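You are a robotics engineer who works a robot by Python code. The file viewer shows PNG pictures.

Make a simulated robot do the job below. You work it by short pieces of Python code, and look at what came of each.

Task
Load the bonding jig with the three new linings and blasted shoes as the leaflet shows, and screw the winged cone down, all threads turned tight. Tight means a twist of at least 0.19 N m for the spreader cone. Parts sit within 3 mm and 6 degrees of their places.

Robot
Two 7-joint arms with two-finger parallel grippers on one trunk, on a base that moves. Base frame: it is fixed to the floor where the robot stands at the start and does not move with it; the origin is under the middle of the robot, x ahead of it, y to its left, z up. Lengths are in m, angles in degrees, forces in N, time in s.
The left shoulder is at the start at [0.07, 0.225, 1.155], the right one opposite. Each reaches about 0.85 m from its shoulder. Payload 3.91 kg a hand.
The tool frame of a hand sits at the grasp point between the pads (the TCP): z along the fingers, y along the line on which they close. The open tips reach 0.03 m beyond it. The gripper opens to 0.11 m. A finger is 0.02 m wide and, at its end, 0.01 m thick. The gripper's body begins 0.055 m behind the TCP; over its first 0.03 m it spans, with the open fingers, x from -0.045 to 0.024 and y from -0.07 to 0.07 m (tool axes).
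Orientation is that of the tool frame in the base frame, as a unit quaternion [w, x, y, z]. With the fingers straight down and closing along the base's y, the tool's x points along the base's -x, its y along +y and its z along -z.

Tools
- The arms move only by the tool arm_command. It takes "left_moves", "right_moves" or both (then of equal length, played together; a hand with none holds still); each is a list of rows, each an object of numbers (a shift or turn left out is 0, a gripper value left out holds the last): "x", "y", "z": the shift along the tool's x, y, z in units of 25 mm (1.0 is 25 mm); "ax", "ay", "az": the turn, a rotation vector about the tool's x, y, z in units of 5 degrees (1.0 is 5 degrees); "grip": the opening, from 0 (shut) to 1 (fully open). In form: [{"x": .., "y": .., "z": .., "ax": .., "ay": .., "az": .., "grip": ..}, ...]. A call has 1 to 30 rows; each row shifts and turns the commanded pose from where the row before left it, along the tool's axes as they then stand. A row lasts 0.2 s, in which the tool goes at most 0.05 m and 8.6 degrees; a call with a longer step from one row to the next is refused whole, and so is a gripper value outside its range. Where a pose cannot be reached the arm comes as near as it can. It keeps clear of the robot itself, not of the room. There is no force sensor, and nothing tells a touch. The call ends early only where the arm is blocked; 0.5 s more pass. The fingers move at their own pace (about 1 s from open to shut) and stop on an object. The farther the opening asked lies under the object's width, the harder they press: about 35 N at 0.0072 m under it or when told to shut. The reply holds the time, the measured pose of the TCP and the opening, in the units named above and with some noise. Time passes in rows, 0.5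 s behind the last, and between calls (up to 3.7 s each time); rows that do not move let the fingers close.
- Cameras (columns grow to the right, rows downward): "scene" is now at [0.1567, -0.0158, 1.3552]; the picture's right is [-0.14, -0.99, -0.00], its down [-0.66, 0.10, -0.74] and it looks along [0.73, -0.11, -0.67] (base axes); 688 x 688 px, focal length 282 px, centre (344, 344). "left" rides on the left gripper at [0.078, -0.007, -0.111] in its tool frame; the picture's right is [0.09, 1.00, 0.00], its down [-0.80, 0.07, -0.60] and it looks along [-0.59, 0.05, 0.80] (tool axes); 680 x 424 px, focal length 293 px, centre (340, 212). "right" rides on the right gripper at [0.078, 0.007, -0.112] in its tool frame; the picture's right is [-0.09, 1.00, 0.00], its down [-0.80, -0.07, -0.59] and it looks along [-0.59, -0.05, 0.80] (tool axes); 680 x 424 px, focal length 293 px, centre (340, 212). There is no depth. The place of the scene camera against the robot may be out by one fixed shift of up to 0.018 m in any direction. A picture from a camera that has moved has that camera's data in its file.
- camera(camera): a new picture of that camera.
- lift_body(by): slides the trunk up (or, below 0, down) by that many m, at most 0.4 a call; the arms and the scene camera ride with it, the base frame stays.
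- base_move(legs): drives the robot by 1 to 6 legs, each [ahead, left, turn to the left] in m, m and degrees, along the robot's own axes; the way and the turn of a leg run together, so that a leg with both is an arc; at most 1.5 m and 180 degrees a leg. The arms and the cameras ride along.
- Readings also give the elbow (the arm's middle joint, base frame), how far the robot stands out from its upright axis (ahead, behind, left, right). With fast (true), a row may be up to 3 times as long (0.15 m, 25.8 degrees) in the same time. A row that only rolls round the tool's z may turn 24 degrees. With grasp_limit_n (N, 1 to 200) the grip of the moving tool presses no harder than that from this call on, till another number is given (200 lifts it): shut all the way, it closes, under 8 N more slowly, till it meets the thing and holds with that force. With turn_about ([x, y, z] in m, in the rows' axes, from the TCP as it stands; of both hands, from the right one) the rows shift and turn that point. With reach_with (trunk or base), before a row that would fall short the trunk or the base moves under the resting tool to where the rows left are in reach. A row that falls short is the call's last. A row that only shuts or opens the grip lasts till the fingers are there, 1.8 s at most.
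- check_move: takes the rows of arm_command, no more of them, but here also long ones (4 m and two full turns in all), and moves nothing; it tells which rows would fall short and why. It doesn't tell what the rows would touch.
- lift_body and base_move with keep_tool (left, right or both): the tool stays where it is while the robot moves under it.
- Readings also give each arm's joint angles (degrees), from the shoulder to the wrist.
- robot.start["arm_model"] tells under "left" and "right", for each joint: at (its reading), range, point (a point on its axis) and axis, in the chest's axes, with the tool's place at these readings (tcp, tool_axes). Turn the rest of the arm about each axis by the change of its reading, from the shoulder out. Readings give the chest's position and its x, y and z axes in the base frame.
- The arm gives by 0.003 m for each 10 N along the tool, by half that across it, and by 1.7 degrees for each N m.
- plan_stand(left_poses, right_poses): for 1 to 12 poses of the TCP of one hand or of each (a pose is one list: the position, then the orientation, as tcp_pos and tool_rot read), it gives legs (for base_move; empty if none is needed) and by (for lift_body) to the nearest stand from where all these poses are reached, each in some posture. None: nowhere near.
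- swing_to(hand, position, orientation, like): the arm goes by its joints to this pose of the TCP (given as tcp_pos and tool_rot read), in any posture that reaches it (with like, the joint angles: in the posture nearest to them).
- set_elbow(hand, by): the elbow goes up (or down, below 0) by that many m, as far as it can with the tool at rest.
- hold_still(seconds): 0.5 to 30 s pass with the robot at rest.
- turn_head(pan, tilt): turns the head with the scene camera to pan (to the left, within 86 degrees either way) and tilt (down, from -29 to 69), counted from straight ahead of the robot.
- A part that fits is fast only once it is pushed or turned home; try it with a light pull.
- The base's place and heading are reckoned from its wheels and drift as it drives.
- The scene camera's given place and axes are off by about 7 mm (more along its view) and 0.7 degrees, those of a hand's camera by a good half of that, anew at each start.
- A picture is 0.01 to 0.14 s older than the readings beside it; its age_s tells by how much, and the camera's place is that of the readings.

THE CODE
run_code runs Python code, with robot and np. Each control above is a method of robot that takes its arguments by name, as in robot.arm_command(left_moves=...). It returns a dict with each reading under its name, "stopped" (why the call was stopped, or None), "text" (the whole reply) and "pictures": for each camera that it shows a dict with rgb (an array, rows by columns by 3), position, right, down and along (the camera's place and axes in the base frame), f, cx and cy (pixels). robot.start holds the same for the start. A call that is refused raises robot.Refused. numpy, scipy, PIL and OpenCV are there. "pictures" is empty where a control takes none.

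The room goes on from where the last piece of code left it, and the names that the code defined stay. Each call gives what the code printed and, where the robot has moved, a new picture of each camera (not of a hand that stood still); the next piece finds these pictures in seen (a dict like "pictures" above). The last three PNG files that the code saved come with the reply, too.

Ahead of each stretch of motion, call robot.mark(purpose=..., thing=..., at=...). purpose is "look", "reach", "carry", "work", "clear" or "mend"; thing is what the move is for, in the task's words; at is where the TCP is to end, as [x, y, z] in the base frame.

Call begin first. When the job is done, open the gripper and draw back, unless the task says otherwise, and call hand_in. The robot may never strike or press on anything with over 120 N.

Request:
begin()

```text
The code runs in /workdir/runs/start0.
t: 0.0
left_tcp_pos: [0.4993, 0.1088, 1.1729]
left_tool_rot: [-0.001, 0.0, 1.0, 0.001]
left_width: 0.1098
left_joint angles: [148.0, 10.5, -129.3, 79.1, -83.7, 59.2, 140.9]
left_elbow: [0.2392, 0.2645, 1.3979]
right_tcp_pos: [0.3745, -0.2401, 1.1164]
right_tool_rot: [-0.001, 0.0, 1.0, 0.0]
right_width: 0.11
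right_joint angles: [-8.2, 139.1, 36.9, 122.0, -74.8, 51.1, 149.9]
right_elbow: [0.1178, -0.4136, 1.3852]
trunk travel left (down, up): [-0.65, 0.29]
robot x, y, heading: [-0.0003, 0.0026, 0.0]
stands out: [0.553, 0.265, 0.341, 0.491]
chest position: [0.0032, -0.0008, 1.1541]
chest axes: [[1.0, 0.0, -0.0034], [0.0, 1.0, 0.0008], [0.0034, -0.0008, 1.0]]
head pan, tilt: [-8.2, 42.0]
at 0 s; pictures: scene, right, left
```

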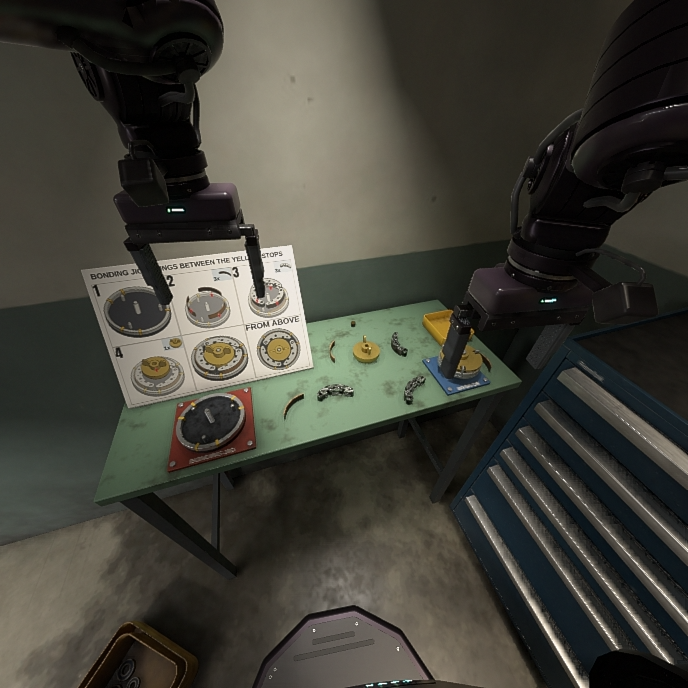

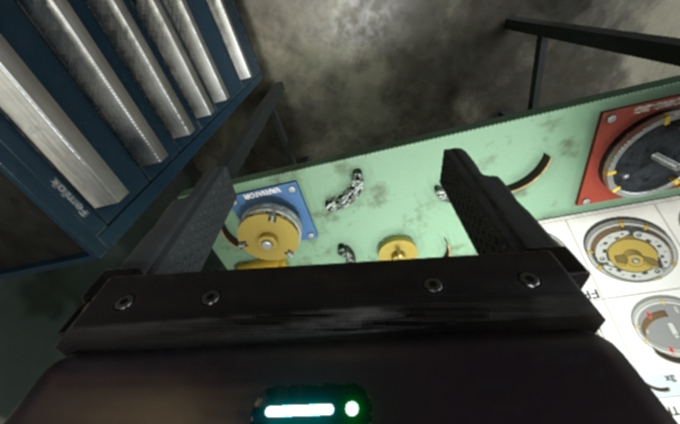

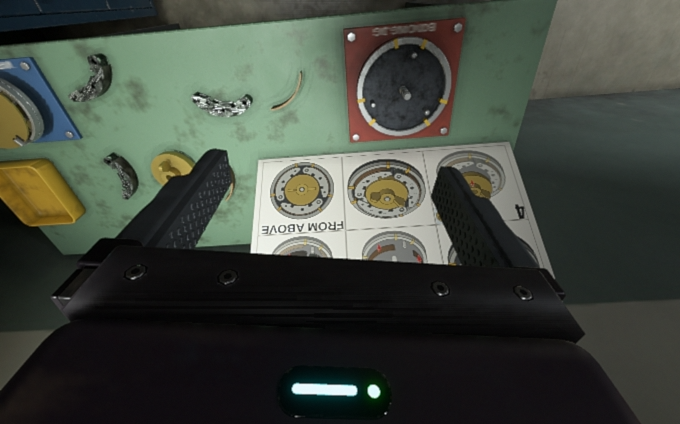

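```python
from PIL import Image
import json
print(robot.start.keys())
P0=robot.start['pictures']
for k,v in P0.items():
    print(k,{a:(b if a!='rgb' else b.shape) for a,b in v.items()})
def crop(p,box,s,name):
    im=Image.fromarray(p['rgb'] if isinstance(p,dict) else p).crop(box)
    im=im.resize((int(im.width*s),int(im.height*s)),Image.LANCZOS); im.save(name)
crop(P0['scene'],(70,235,330,425),5,'a.png')
crop(P0['scene'],(260,280,530,440),5,'b.png')
crop(P0['left'],(230,0,560,280),4,'c.png')
print(robot.start['arm_model'])
print(robot.start['text'])
```

```text
dict_keys(['stopped', 'text', 't', 'left_tcp_pos', 'left_tool_rot', 'left_width', 'left_joint angles', 'left_elbow', 'right_tcp_pos', 'right_tool_rot', 'right_width', 'right_joint angles', 'right_elbow', 'trunk travel left (down, up)', 'robot x, y, heading', 'stands out', 'chest position', 'chest axes', 'head pan, tilt', 'pictures', 'arm_model'])
scene {'position': array([ 0.1567, -0.0158,  1.3552]), 'right': array([-1.422e-01, -9.898e-01, -3.000e-04]), 'down': array([-0.6645,  0.0957, -0.7411]), 'along': array([ 0.7336, -0.1052, -0.6714]), 'f': 282.1, 'cx': 344.0, 'cy': 344.0, 'age_s': 0.023, 'rgb': (688, 688, 3)}
right {'position': array([ 0.2966, -0.2331,  1.2282]), 'right': array([0.0894, 0.996 , 0.0019]), 'down': array([ 0.8009, -0.073 ,  0.5943]), 'along': array([ 0.592 , -0.0516, -0.8042]), 'f': 292.9, 'cx': 340.0, 'cy': 212.0, 'age_s': 0.02, 'rgb': (424, 680, 3)}
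left {'position': array([0.4217, 0.1017, 1.2833]), 'right': array([-0.0878,  0.9961,  0.0012]), 'down': array([0.8023, 0.07  , 0.5928]), 'along': array([ 0.5905,  0.0531, -0.8054]), 'f': 292.9, 'cx': 340.0, 'cy': 212.0, 'age_s': 0.023, 'rgb': (424, 680, 3)}
{'left': {'at': [148.04, 10.51, -129.35, 79.1, -83.73, 59.2, 140.89], 'range': [[-66.0, 170.0], [-23.0, 147.0], [-147.0, 147.0], [2.0, 144.0], [-84.0, 84.0], [-115.0, 115.0], [-172.0, 172.0]], 'point': [[0.066, 0.1559, 0.0003], [0.066, 0.2259, 0.0002], [0.1126, 0.2424, 0.0755], [0.2336, 0.2657, 0.2467], [0.4409, 0.0692, 0.2493], [0.4912, 0.1098, 0.2112], [0.4915, 0.1097, 0.1562]], 'axis': [[0.0, -1.0, 0.0008], [-0.8503, 0.0004, 0.5264], [-0.5175, -0.1831, -0.8358], [0.5966, 0.6229, -0.5059], [-0.3922, -0.3236, -0.8611], [-0.6308, 0.7759, -0.0043], [-0.006, 0.0007, 1.0]], 'slides': [False, False, False, False, False, False, False], 'tcp': [0.4923, 0.1097, 0.0212], 'tool_axes': [[-1.0, 0.0001, -0.006], [0.0001, 1.0, -0.0007], [0.006, -0.0007, -1.0]]}, 'right': {'at': [-8.17, 139.07, 36.95, 122.01, -74.82, 51.15, 149.93], 'range': [[-66.0, 170.0], [-23.0, 147.0], [-147.0, 147.0], [2.0, 144.0], [-84.0, 84.0], [-115.0, 115.0], [-172.0, 172.0]], 'point': [[0.066, -0.1541, 0.0005], [0.066, -0.2241, 0.0006], [0.0755, -0.283, 0.068], [0.1144, -0.4113, 0.2308], [0.3138, -0.2089, 0.2007], [0.3646, -0.2383, 0.154], [0.365, -0.2383, 0.099]], 'axis': [[0.0, -1.0, 0.0008], [-0.9903, 0.0001, 0.1387], [0.1048, -0.6546, 0.7487], [-0.5227, 0.6043, 0.6014], [0.5373, -0.3142, 0.7827], [0.5019, 0.8649, 0.0026], [0.0067, -0.0008, -1.0]], 'slides': [False, False, False, False, False, False, False], 'tcp': [0.3659, -0.2384, -0.036], 'tool_axes': [[-1.0, 0.0009, -0.0067], [0.0009, 1.0, -0.0008], [0.0067, -0.0008, -1.0]]}}
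t: 0.0
left_tcp_pos: [0.4993, 0.1088, 1.1729]
left_tool_rot: [-0.001, 0.0, 1.0, 0.001]
left_width: 0.1098
left_joint angles: [148.0, 10.5, -129.3, 79.1, -83.7, 59.2, 140.9]
left_elbow: [0.2392, 0.2645, 1.3979]
right_tcp_pos: [0.3745, -0.2401, 1.1164]
right_tool_rot: [-0.001, 0.0, 1.0, 0.0]
right_width: 0.11
right_joint angles: [-8.2, 139.1, 36.9, 122.0, -74.8, 51.1, 149.9]
right_elbow: [0.1178, -0.4136, 1.3852]
trunk travel left (down, up): [-0.65, 0.29]
robot x, y, heading: [-0.0003, 0.0026, 0.0]
stands out: [0.553, 0.265, 0.341, 0.491]
chest position: [0.0032, -0.0008, 1.1541]
chest axes: [[1.0, 0.0, -0.0034], [0.0, 1.0, 0.0008], [0.0034, -0.0008, 1.0]]
head pan, tilt: [-8.2, 42.0]
at 0 s; pictures: a.png, b.png, c.png
```

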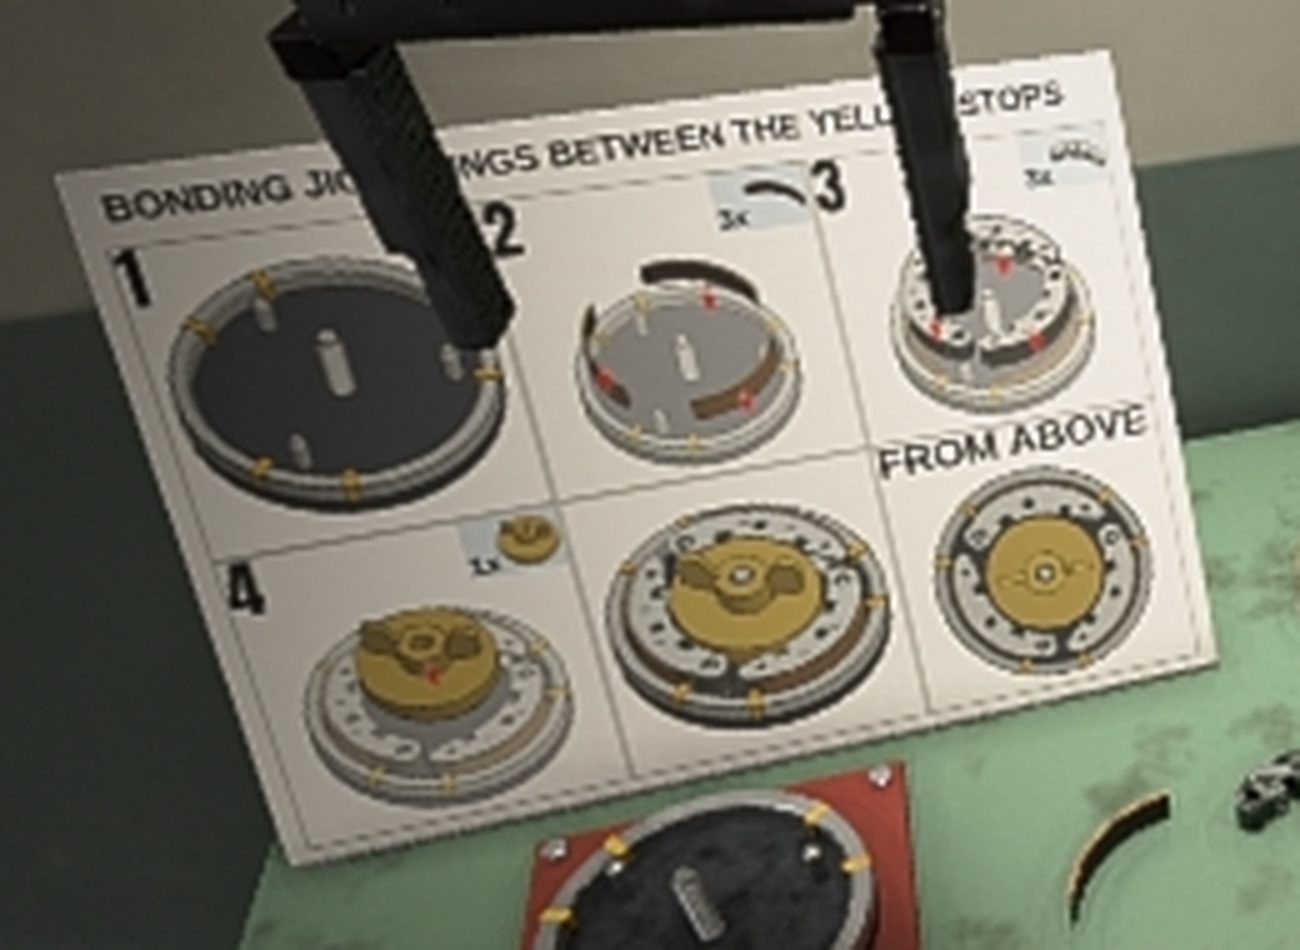

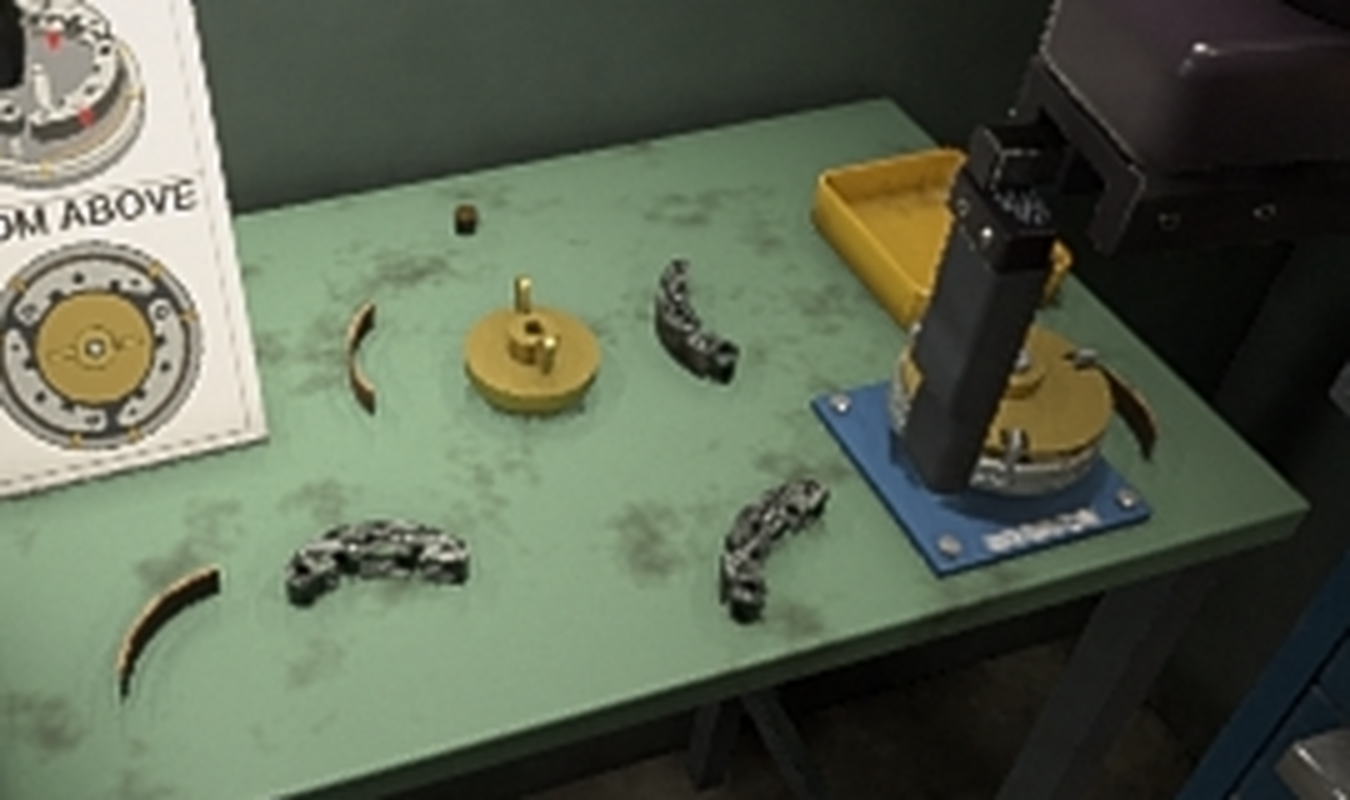

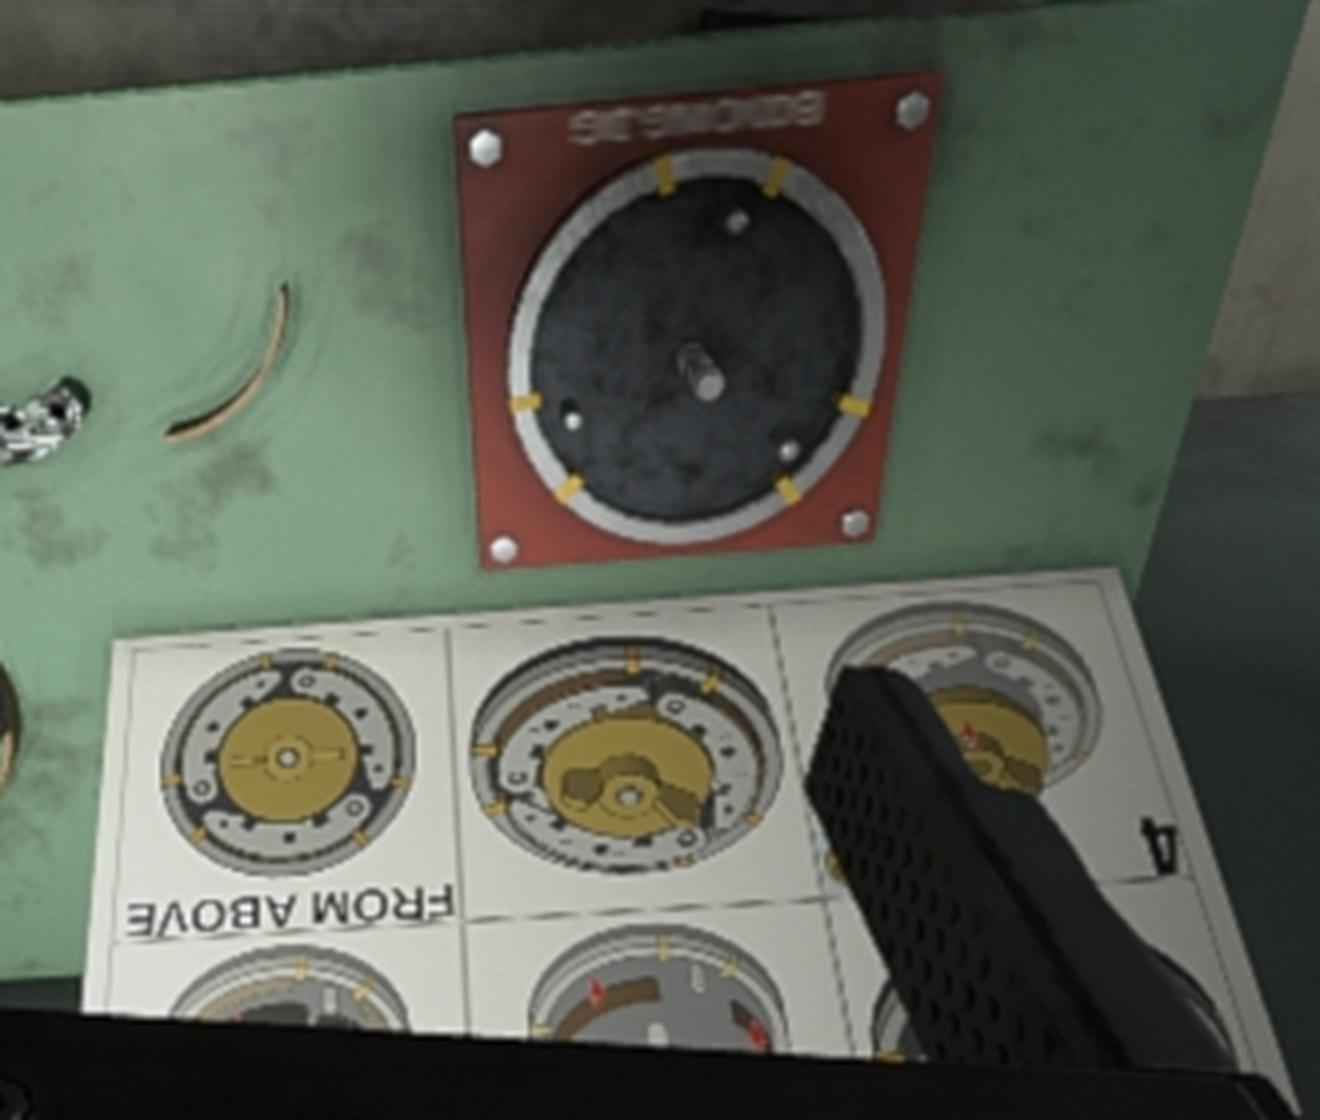

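```python
import cv2
from scipy.spatial.transform import Rotation as Rot
def snap(cam,n=1):
    ps=[robot.camera(camera=cam)['pictures'][cam] for i in range(n)]
    p=dict(ps[-1]); p['rgb']=np.clip(np.mean([q['rgb'].astype(float) for q in ps],0)+.5,0,255).astype(np.uint8)
    for k in ['position','right','down','along']: p[k]=np.mean([q[k] for q in ps],0)
    return p
r=robot.camera(camera='scene'); print(r['text'])
S0=snap('scene',6);L0=snap('left',6);R0=snap('right',6)
print(robot.camera(camera='scene')['text'])
crop(L0,(0,20,340,240),4,'a.png')
crop(R0,(200,130,560,290),4,'b.png')
crop(S0,(155,375,315,480),8,'c.png')
```

```text
taken
taken
at 0 s; pictures: a.png, b.png, c.png
```

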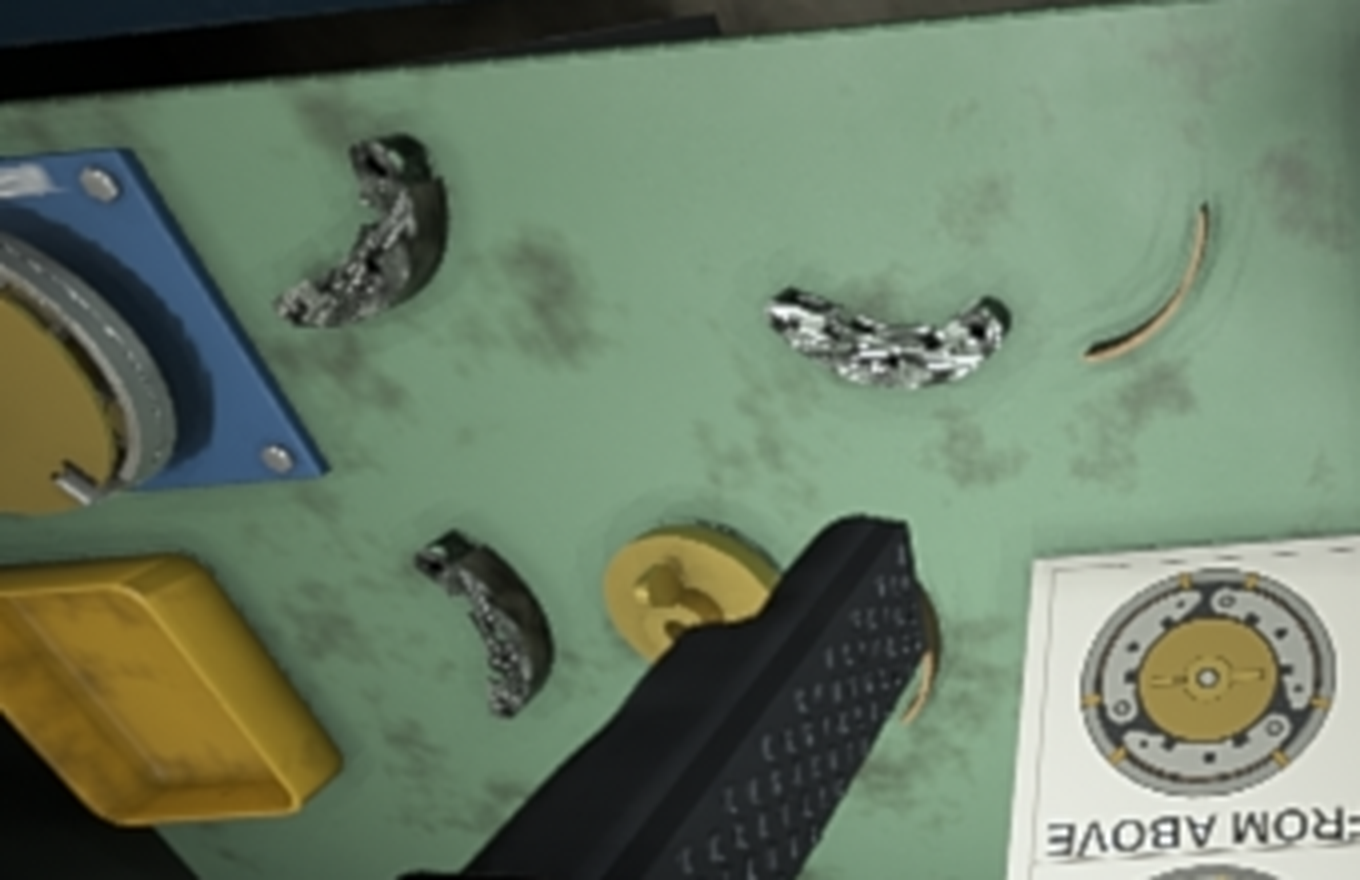

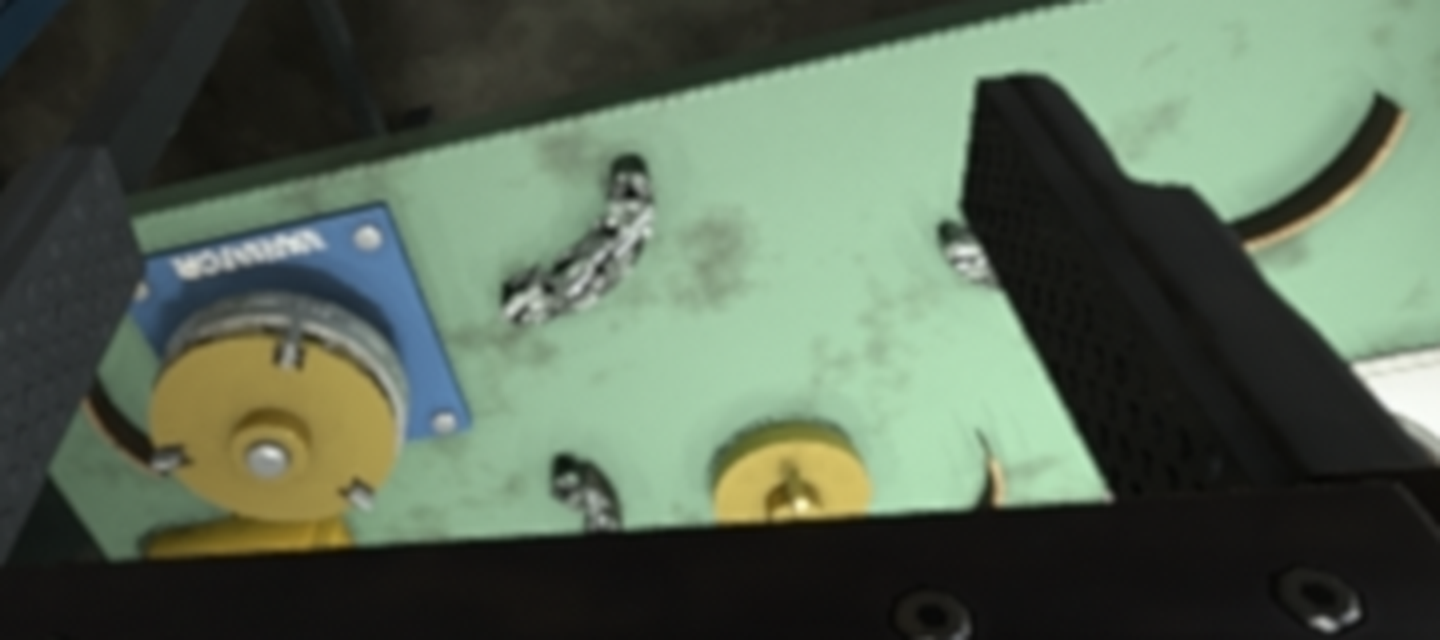

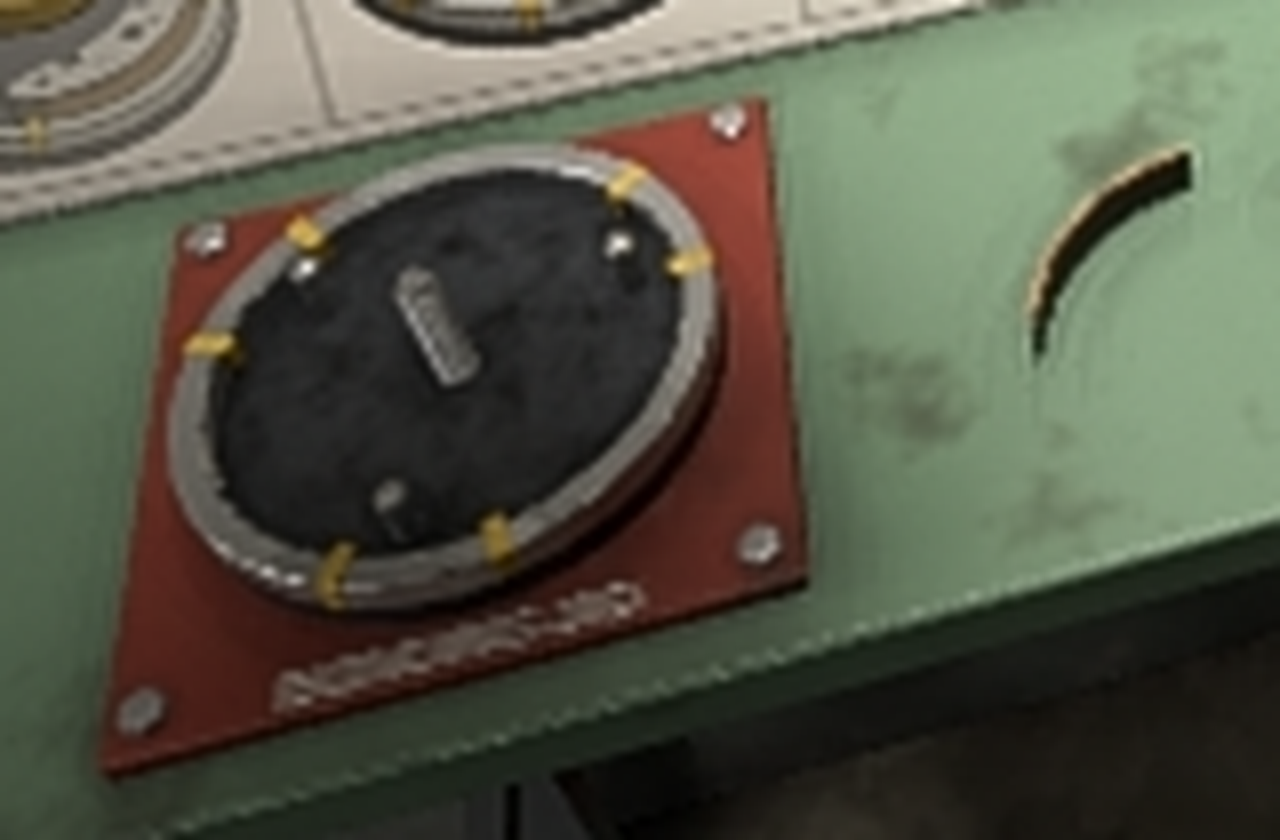

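```python
def ray(p,u,v):
    d=p['along']+p['right']*(u-p['cx'])/p['f']+p['down']*(v-p['cy'])/p['f']
    return np.array(p['position']),d/np.linalg.norm(d)
def tri(*obs):
    A=np.zeros((3,3));b=np.zeros(3);rs=[ray(*o) for o in obs]
    for o,d in rs:
        M=np.eye(3)-np.outer(d,d);A+=M;b+=M@o
    x=np.linalg.solve(A,b)
    return x,[round(1000*np.linalg.norm(np.cross(x-o,d)),1) for o,d in rs]
def onz(p,u,v,z):
    o,d=ray(p,u,v);return o+d*(z-o[2])/d[2]
def proj(p,X):
    X=np.asarray(X,float)-p['position']
    M=np.linalg.inv(np.array([p['right'],p['down'],p['along']]).T)
    c=X@M.T
    return np.stack([p['cx']+p['f']*c[...,0]/c[...,2],p['cy']+p['f']*c[...,1]/c[...,2]],-1)
def C(p,x0,y0,s): return lambda u,v:(p,x0+u/s,y0+v/s)
np.set_printoptions(precision=4,suppress=True,linewidth=150)
s=C(S0,155,375,8);l=C(L0,230,0,4);l2=C(L0,0,20,4);rr=C(R0,200,130,4);s2=C(S0,260,280,5)
for n,o in dict(fl=(s(207,240),l(854,522)),fr=(s(728,122),l(503,549)),nr=(s(758,543),l(485,148)),nl=(s(140,711),l(912,110)),
  stud=(s(412,282),l(709,385)),pinR=(s(619,243),l(573,421)),pinFL=(s(304,270),l(789,451)),pinN=(s(389,493),l(737,221)),
  cfr=(s(764,98),l(482,570)),cnr=(s(806,580),l(455,115)),cnl=(s(103,772),l(941,73)),
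  y1=(s(627,182),l(569,488)),y2=(s(690,262),l(526,403)),y3=(s(497,532),l(666,172)),y4=(s(338,568),l(776,175)),y5=(s(208,345),l(853,405)),y6=(s(303,232),l(789,490)),
  lin1a=(s(1188,150),l(167,438)),lin1b=(s(1032,318),l(286,293)),
  vb1=(s2(840,403),l2(277,458),rr(444,422)),vb2=(s2(949,544),l2(99,184),rr(368,237)),
  ).items(): print(n,*tri(*o))
```

```text
fl [0.5743 0.2823 0.8396] [np.float64(4.3), np.float64(4.3)]
fr [0.5962 0.1461 0.8406] [np.float64(3.7), np.float64(3.7)]
nr [0.4612 0.124  0.8407] [np.float64(3.7), np.float64(3.7)]
nl [0.439  0.2608 0.839 ] [np.float64(4.4), np.float64(4.4)]
stud [0.5172 0.2025 0.8856] [np.float64(3.8), np.float64(3.8)]
pinR [0.5385 0.1624 0.8644] [np.float64(3.3), np.float64(3.3)]
pinFL [0.5429 0.2421 0.862 ] [np.float64(3.9), np.float64(3.9)]
pinN [0.4722 0.2052 0.8645] [np.float64(3.7), np.float64(3.7)]
cfr [0.608  0.1387 0.8355] [np.float64(3.2), np.float64(3.2)]
cnr [0.4535 0.1134 0.8339] [np.float64(3.6), np.float64(3.6)]
cnl [0.4287 0.2688 0.8323] [np.float64(4.1), np.float64(4.1)]
y1 [0.5645 0.1658 0.8571] [np.float64(3.4), np.float64(3.4)]
y2 [0.536  0.1459 0.8564] [np.float64(3.3), np.float64(3.3)]
y3 [0.4613 0.1805 0.8594] [np.float64(3.3), np.float64(3.3)]
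y4 [0.4593 0.2167 0.8557] [np.float64(3.8), np.float64(3.8)]
y5 [0.5265 0.2626 0.8569] [np.float64(4.5), np.float64(4.5)]
y6 [0.5577 0.2468 0.8592] [np.float64(4.0), np.float64(4.0)]
lin1a [0.5626 0.0162 0.8463] [np.float64(2.6), np.float64(2.6)]
lin1b [0.5094 0.059  0.8504] [np.float64(1.7), np.float64(1.7)]
vb1 [ 0.638  -0.3124  0.829 ] [np.float64(5.7), np.float64(2.9), np.float64(3.0)]
vb2 [ 0.5388 -0.3282  0.8302] [np.float64(5.1), np.float64(2.5), np.float64(3.0)]
at 0 s; pictures: none, as the robot has not moved
```

```python
def ortho(p,cx,cy,z,half,res=0.00025,grid=0.01,name=None,hy=None):
    # up = +x, left = +y
    hy=hy or half
    n=int(2*half/res);m=int(2*hy/res)
    xs=cx+half-(np.arange(n)+.5)*res; ys=cy+hy-(np.arange(m)+.5)*res
    X,Y=np.meshgrid(xs,ys,indexing='ij')
    uv=proj(p,np.stack([X,Y,np.full_like(X,z)],-1)).astype(np.float32)
    im=cv2.remap(p['rgb'],uv[...,0]-.5,uv[...,1]-.5,cv2.INTER_CUBIC)
    if grid:
        for gx in np.arange(np.ceil((cx-half)/grid)*grid,cx+half,grid):
            i=int((cx+half-gx)/res); cv2.line(im,(0,i),(8,i),(255,255,0),1); cv2.putText(im,'%.2f'%gx,(10,i+4),0,0.4,(255,255,0),1)
        for gy in np.arange(np.ceil((cy-hy)/grid)*grid,cy+hy,grid):
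            j=int((cy+hy-gy)/res); cv2.line(im,(j,0),(j,8),(255,255,0),1); cv2.putText(im,'%.2f'%gy,(j-16,20),0,0.4,(255,255,0),1)
    if name: Image.fromarray(im).save(name)
    return im
r=robot.camera(camera='left'); print(r.keys())
ortho(S0,0.6,-0.1,0.835,0.24,res=0.0006,grid=0.05,name='a.png',hy=0.48)
ortho(L0,0.6,-0.1,0.835,0.24,res=0.0006,grid=0.05,name='b.png',hy=0.48)
im=Image.fromarray(L0['rgb']).crop((260,150,440,230)).rotate(180).resize((1620,720),Image.LANCZOS);im.save('c.png')
```

```text
dict_keys(['stopped', 'text', 'taken', 'pictures'])
at 0 s; pictures: a.png, b.png, c.png
```

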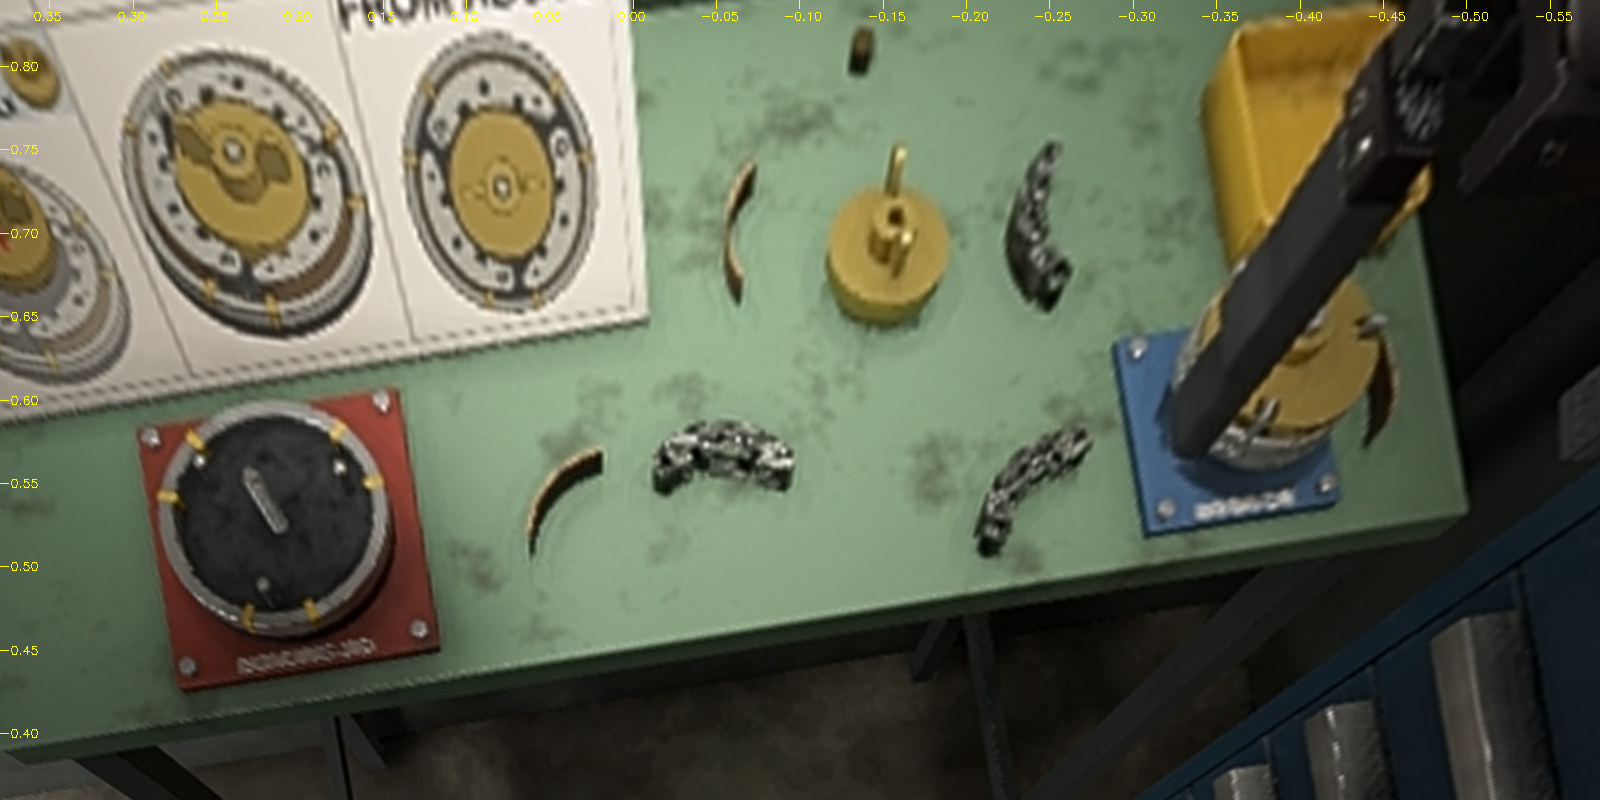

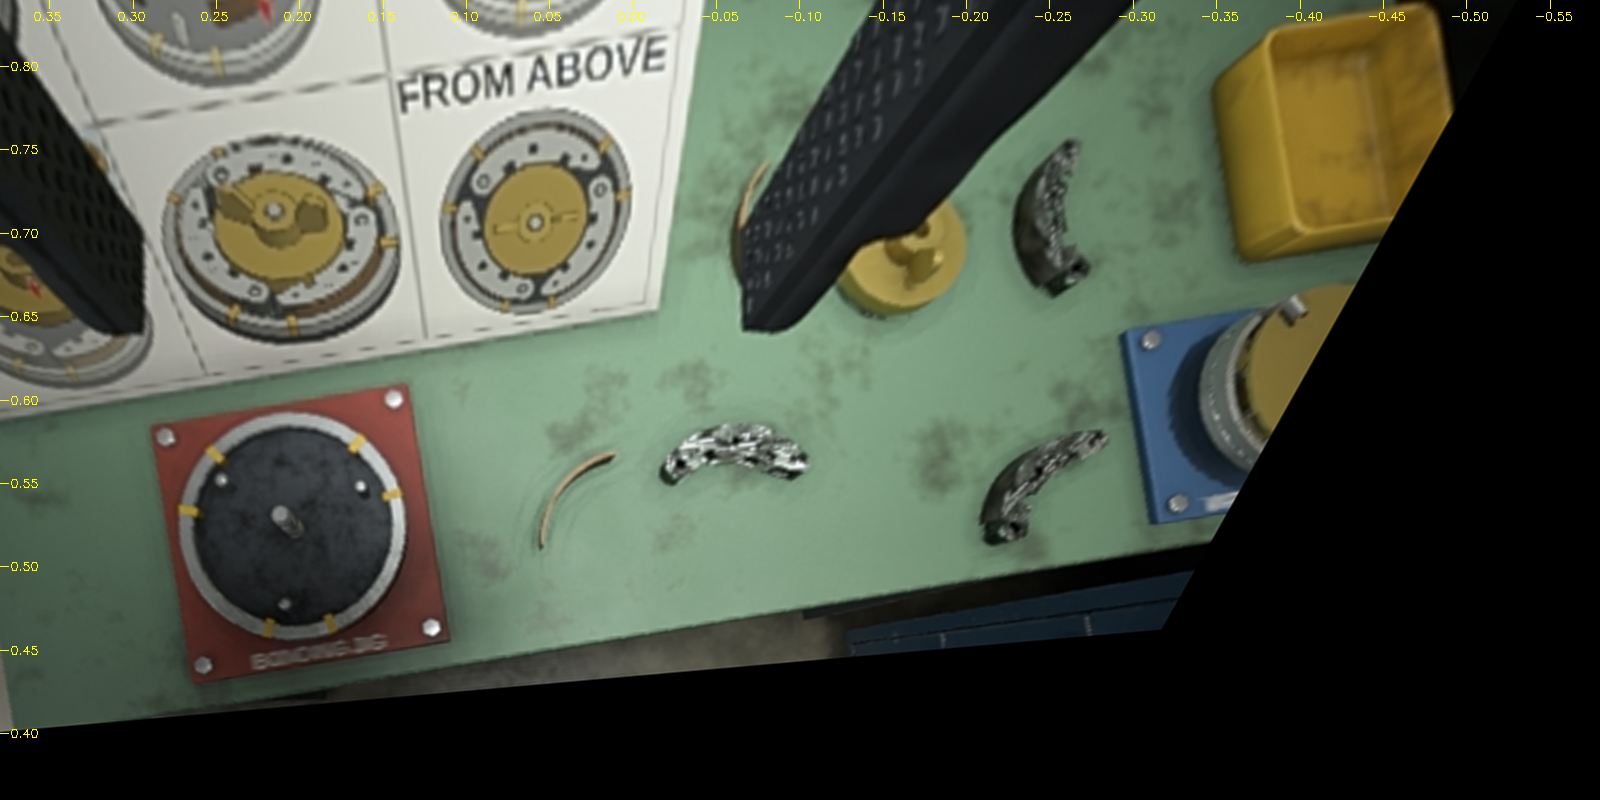

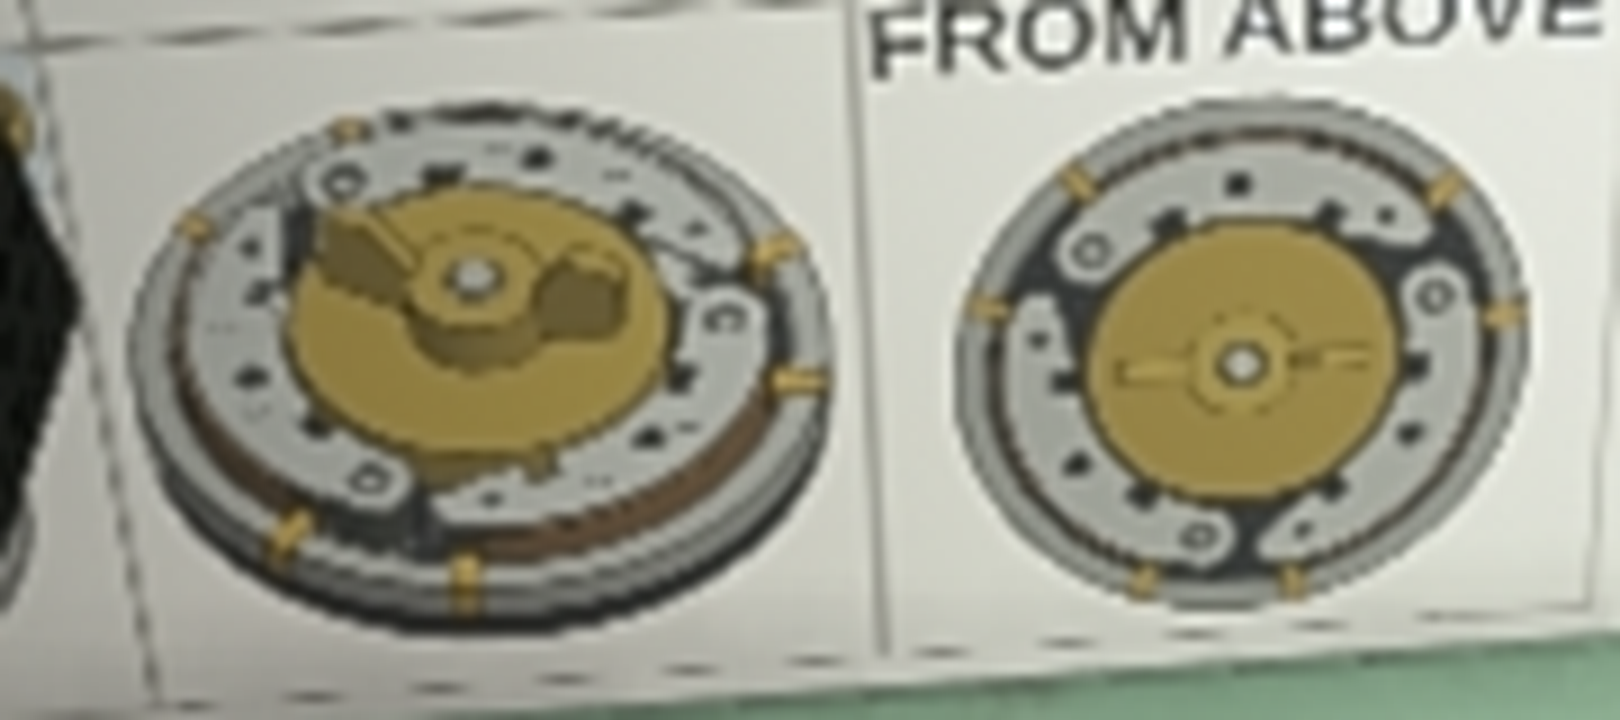

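```python
sa=C(S0,70,235,5)
for n,o in dict(leafBR=(sa(1218,665),l(114,640)),leafBL=(sa(290,866),l(1116,568)),leafFA=(sa(1045,573),l(288,758)),leaf5=(sa(743,575),l(629,796)),
   cabtop=((S0,570,338),(R0,102,256)),cabfoot=((S0,452,505),(R0,262,78)),varTop=(s2(1020,357),rr(266,458)),varclip=(s2(1083,358),rr(167,461)),varclip2=(s2(1016,440),rr(289,353)),
   ).items(): print(n,*tri(*o))
print('base front',onz(S0,345,606,0.3),onz(S0,345,606,0.2))
print('legs',onz(S0,235,575,0),onz(S0,437,502,0),onz(S0,232,487,0),onz(S0,402,436,0))
print('cab',onz(S0,452,505,0.08),onz(S0,550,688,0.08),'crate',onz(S0,197,657,0.15),onz(S0,130,622,0.15))
def Rdown(psi):
    a=np.radians(psi);x=np.array([np.cos(a),np.sin(a),0]);z=np.array([0,0,-1.]);return np.array([x,np.cross(z,x),z]).T
def q_of(R):
    q=Rot.from_matrix(R).as_quat();return [float(q[3]),float(q[0]),float(q[1]),float(q[2])]
def R_of(q): return Rot.from_quat([q[1],q[2],q[3],q[0]]).as_matrix()
def pose(p,psi): return [float(a) for a in p]+q_of(Rdown(psi))
lp=[pose([.545,.042,.865],130),pose([.572,.207,.885],95),pose([.69,-.06,.865],175),pose([.487,.247,.885],214),pose([.57,-.055,.865],90)]
rp=[pose([.595,-.445,.865],185),pose([.495,.155,.885],155),pose([.55,-.235,.865],135),pose([.69,-.235,.865],185),pose([.68,-.15,.88],180),pose([.487,.247,.885],214),pose([.497,.16,.885],335),pose([.517,.2,.95],270)]
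print(robot.plan_stand(left_poses=lp,right_poses=rp)['text'])
crop(S0,(430,320,510,400),12,'a.png')
```

```text
leafBR [ 0.6525 -0.0118  0.833 ] [np.float64(3.9), np.float64(3.9)]
leafBL [0.5871 0.3987 0.8319] [np.float64(4.8), np.float64(4.8)]
leafFA [0.6685 0.0665 0.8913] [np.float64(2.8), np.float64(2.8)]
leaf5 [0.6601 0.1977 0.9146] [np.float64(2.9), np.float64(2.9)]
cabtop [ 0.544  -0.5681  0.9528] [np.float64(1.4), np.float64(1.4)]
cabfoot [ 0.5373 -0.566  -0.0427] [np.float64(3.0), np.float64(3.0)]
varTop [ 0.6162 -0.3832  0.8703] [np.float64(0.5), np.float64(0.5)]
varclip [ 0.6455 -0.4436  0.8343] [np.float64(0.0), np.float64(0.0)]
varclip2 [ 0.5757 -0.3668  0.8546] [np.float64(1.2), np.float64(1.2)]
base front [ 0.2467 -0.0312  0.3   ] [ 0.2552 -0.0326  0.2   ]
legs [0.4158 0.3613 0.    ] [ 0.549  -0.4871  0.    ] [0.7433 0.4195 0.    ] [ 0.8804 -0.4276  0.    ]
cab [ 0.5061 -0.5162  0.08  ] [ 0.0106 -0.5916  0.08  ] crate [0.2135 0.4012 0.15  ] [0.3172 0.6205 0.15  ]
legs: [[0.3, 0.075, 0.0]]
by: 0.2
at 0 s; pictures: scene, a.png
```

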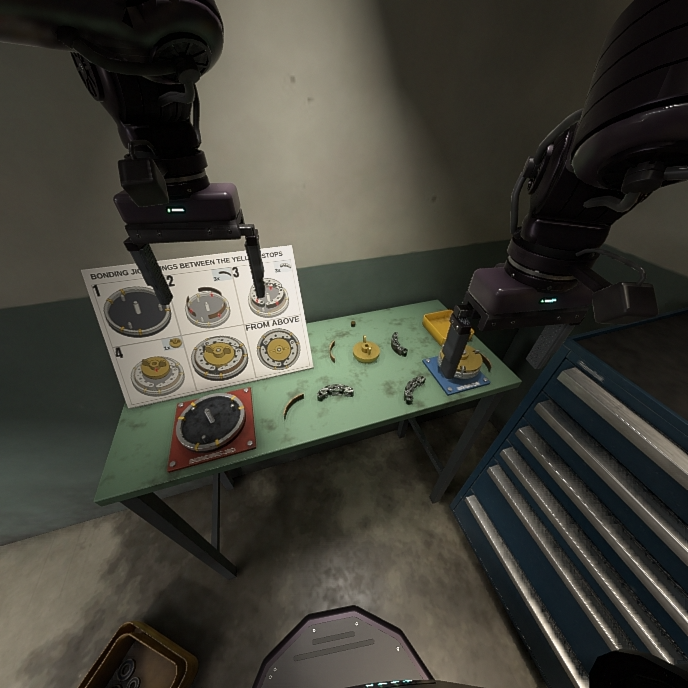

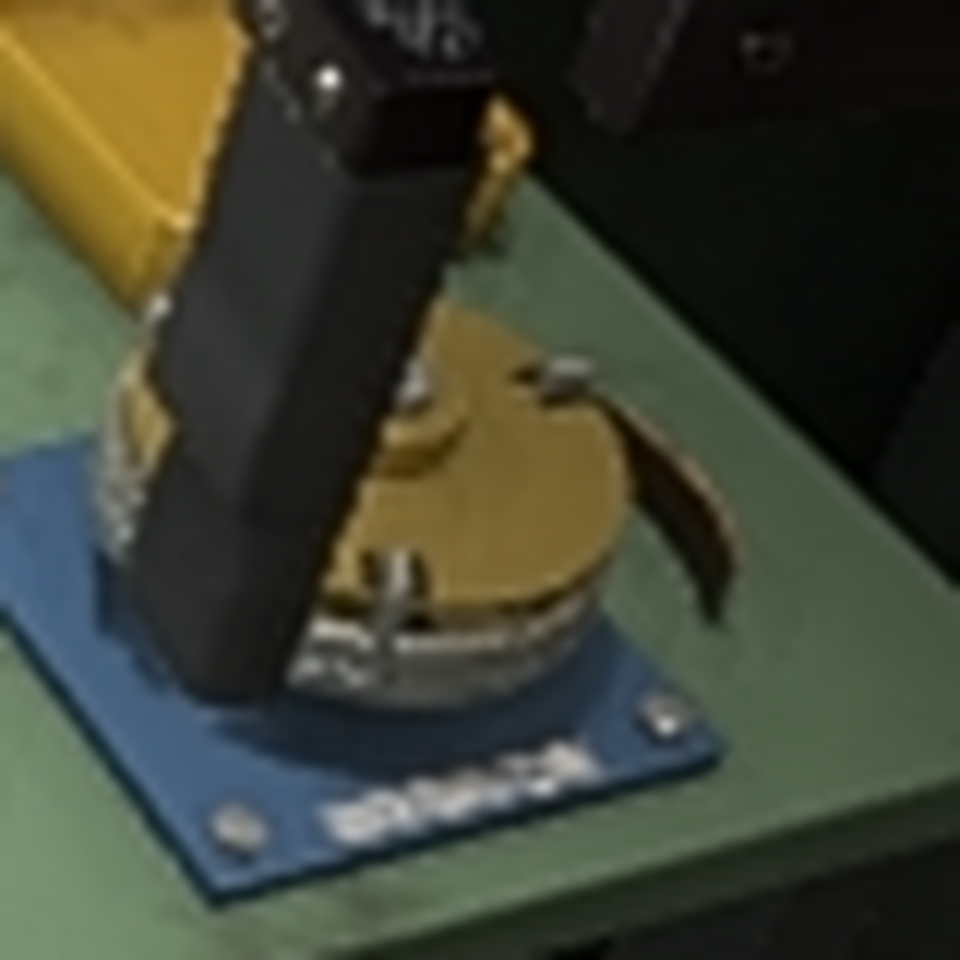

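```python
from scipy.optimize import least_squares
AM=robot.start['arm_model']
def rodr(a,t):
    K=np.array([[0,-a[2],a[1]],[a[2],0,-a[0]],[-a[1],a[0],0]]);return np.eye(3)+np.sin(t)*K+(1-np.cos(t))*K@K
def fk(h,q,full=False):
    m=AM[h];R=np.eye(3);t=np.zeros(3);pts=[];axs=[]
    for i in range(7):
        a=np.array(m['axis'][i]);a=a/np.linalg.norm(a);p=np.array(m['point'][i])
        pts.append(R@p+t);axs.append(R@a)
        Ri=rodr(a,np.radians(q[i]-m['at'][i]));t=R@(p-Ri@p)+t;R=R@Ri
    P=R@np.array(m['tcp'])+t;RR=R@np.array(m['tool_axes']).T
    return (P,RR,np.array(pts),np.array(axs)) if full else (P,RR)
def ik(h,P,R,q0,margin=3,it=80,w=0.0):
    rg=np.array(AM[h]['range']);lo=rg[:,0]+margin;hi=rg[:,1]-margin;q=np.clip(np.array(q0,float),lo,hi)
    for k in range(it):
        p,r,pts,axs=fk(h,q,True)
        e=np.r_[P-p,0.2*Rot.from_matrix(R@r.T).as_rotvec()]
        if np.linalg.norm(e)<2e-4:break
        J=np.vstack([np.cross(axs,p-pts).T,0.2*axs.T])
        free=np.ones(7,bool)
        for _ in range(3):
            Jf=J*free;d=np.degrees(Jf.T@np.linalg.solve(Jf@Jf.T+1e-4*np.eye(6),e))
            bad=((q<=lo)&(d<0))|((q>=hi)&(d>0))
            if not bad.any():break
            free&=~bad
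        d*=min(1,15/max(1e-9,np.abs(d).max()));q=np.clip(q+d,lo,hi)
    return q,np.linalg.norm(e)
def ikpath(h,poses,q0,ch,hd=0):
    # poses: list of (pos,psi), interpolated
    Rb=rodr([0,0,1],np.radians(hd));q=np.array(q0,float);out=[]
    for a,b in zip(poses[:-1],poses[1:]):
        n=int(max(np.linalg.norm(np.subtract(a[0],b[0]))/0.06,abs(a[1]-b[1])/20))+1;em=0
        for k in range(1,n+1):
            P=np.array(a[0])+(np.subtract(b[0],a[0]))*k/n;ps=a[1]+(b[1]-a[1])*k/n
            q,e=ik(h,Rb.T@(P-ch),Rb.T@Rdown(ps),q,it=30);em=max(em,e)
        out.append((q.round(0),round(em*1000,1)))
    return out
qL=robot.start['left_joint angles'];qR=robot.start['right_joint angles']
for dx,dz in [(0.15,0),(0.18,0.1),(0.2,0.2)]:
    ch=np.array([dx+.003,0,1.154+dz]);print('---',dx,dz)
    L=[([.499+dx,.109,1.173+dz],180),([.545,.042,.865],130),([.572,.207,.885],95),([.69,-.06,.865],175),([.487,.247,.885],205),([.57,-.055,.865],90),([.572,.207,.885],95)]
    for a,b in zip(L[1:],ikpath('left',L,qL,ch)):print('L',a,*b)
    R=[([.374+dx,-.24,1.116+dz],180),([.595,-.445,.865],185),([.495,.155,.885],155),([.55,-.235,.865],315),([.487,.247,.885],394),([.69,-.235,.865],185),([.497,.16,.885],335),([.68,-.15,.88],270),([.517,.2,.92],450),([.517,.2,.92],220)]
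    for a,b in zip(R[1:],ikpath('right',R,qR,ch)):print('R',a,*b)
```

```text
--- 0.15 0
L ([0.545, 0.042, 0.865], 130) [ 120.   12. -128.  113.  -51.   16.  137.] 0.1
L ([0.572, 0.207, 0.885], 95) [ 131.   36. -144.  119.  -52.   17.   77.] 0.2
L ([0.69, -0.06, 0.865], 175) [ 103.  -11. -122.   59.  -66.   29.  157.] 0.2
L ([0.487, 0.247, 0.885], 205) [ 103.   73. -107.  132.  -81.    3.  169.] 28.7
L ([0.57, -0.055, 0.865], 90) [ 102.    2. -108.   91.  -72.   12.   89.] 2.8
L ([0.572, 0.207, 0.885], 95) [ 111.   49. -117.  116.  -74.    8.   70.] 0.0
R ([0.595, -0.445, 0.865], 185) [-39. 125.  10.  98. -52.  22. 116.] 0.1
R ([0.495, 0.155, 0.885], 155) [-63. 144.  54. 135. -28. -11. 169.] 229.2
R ([0.55, -0.235, 0.865], 315) [-54. 132.  40. 122. -60.   9.  21.] 169.6
R ([0.487, 0.247, 0.885], 394) [-63. 144.  70. 138. -38.  -6. -21.] 255.3
R ([0.69, -0.235, 0.865], 185) [-63. 144.  44.  92. -57.  20. 139.] 222.0
R ([0.497, 0.16, 0.885], 335) [-63. 144.  67. 136. -40.  -2.  36.] 190.2
R ([0.68, -0.15, 0.88], 270) [-63. 144.  51. 101. -56.  16.  64.] 159.8
R ([0.517, 0.2, 0.92], 450) [-63. 144.  72. 135. -40.  -1. -78.] 211.1
R ([0.517, 0.2, 0.92], 220) [-63. 144.  72. 135. -41.  -2. 154.] 210.6
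--- 0.18 0.1
L ([0.545, 0.042, 0.865], 130) [ 107.    7. -134.  110.  -45.    3.  138.] 0.1
L ([0.572, 0.207, 0.885], 95) [ 114.   37. -144.  117.  -48.    1.   76.] 0.1
L ([0.69, -0.06, 0.865], 175) [  89.   -9. -119.   58.  -65.   14.  156.] 0.2
L ([0.487, 0.247, 0.885], 205) [ 51.  71. -72. 129. -81. -21. 169.] 13.1
L ([0.57, -0.055, 0.865], 90) [  79.    3. -102.   87.  -77.  -10.   84.] 0.1
L ([0.572, 0.207, 0.885], 95) [  85.   52. -105.  114.  -74.  -11.   66.] 0.0
R ([0.595, -0.445, 0.865], 185) [-54. 122.  11.  98. -41.  12. 117.] 0.2
R ([0.495, 0.155, 0.885], 155) [-63. 144.  39. 140. -15. -18. 169.] 247.1
R ([0.55, -0.235, 0.865], 315) [-62. 144.  24. 120. -38.  -1.  25.] 197.6
R ([0.487, 0.247, 0.885], 394) [-63. 144.  60. 140. -33.  -6. -25.] 288.9
R ([0.69, -0.235, 0.865], 185) [-63. 144.  27. 101. -34.  11. 145.] 257.4
R ([0.497, 0.16, 0.885], 335) [-63. 144.  54. 137. -32.  -6.  28.] 226.6
R ([0.68, -0.15, 0.88], 270) [-63. 144.  36. 108. -37.   8.  67.] 195.3
R ([0.517, 0.2, 0.92], 450) [-63. 144.  60. 136. -34.  -5. -85.] 242.6
R ([0.517, 0.2, 0.92], 220) [-63. 144.  60. 136. -34.  -5. 145.] 242.6
--- 0.2 0.2
L ([0.545, 0.042, 0.865], 130) [  92.    1. -141.  100.  -39.   -6.  135.] 0.2
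L ([0.572, 0.207, 0.885], 95) [  96.   35. -144.  108.  -40.   -9.   72.] 0.0
L ([0.69, -0.06, 0.865], 175) [  73.  -11. -116.   46.  -63.    3.  147.] 0.2
L ([0.487, 0.247, 0.885], 205) [  67.   64. -112.  120.  -56.  -28.  164.] 0.1
L ([0.57, -0.055, 0.865], 90) [  74.   -2. -117.   79.  -62.  -10.   82.] 0.1
L ([0.572, 0.207, 0.885], 95) [  86.   43. -128.  107.  -51.  -14.   65.] 0.1
R ([0.595, -0.445, 0.865], 185) [-63. 121.   8.  95. -30.  10. 116.] 46.7
R ([0.495, 0.155, 0.885], 155) [-63. 144.  25. 133.  -2.  -3. 169.] 286.0
R ([0.55, -0.235, 0.865], 315) [-63. 144.   8. 121. -16.  -6.  18.] 245.5
R ([0.487, 0.247, 0.885], 394) [-63. 144.  39. 137. -12.  -5. -41.] 340.2
R ([0.69, -0.235, 0.865], 185) [-63. 144.  11. 106. -11.   5. 144.] 307.3
R ([0.497, 0.16, 0.885], 335) [-63. 144.  34. 135. -13.  -6.  15.] 276.7
R ([0.68, -0.15, 0.88], 270) [-63. 144.  18. 111. -14.   3.  63.] 246.6
R ([0.517, 0.2, 0.92], 450) [-63. 144.  40. 134. -15.  -4. -98.] 286.5
R ([0.517, 0.2, 0.92], 220) [-63. 144.  37. 133. -10.  -1. 130.] 284.5
at 0 s; pictures: none, as the robot has not moved
```

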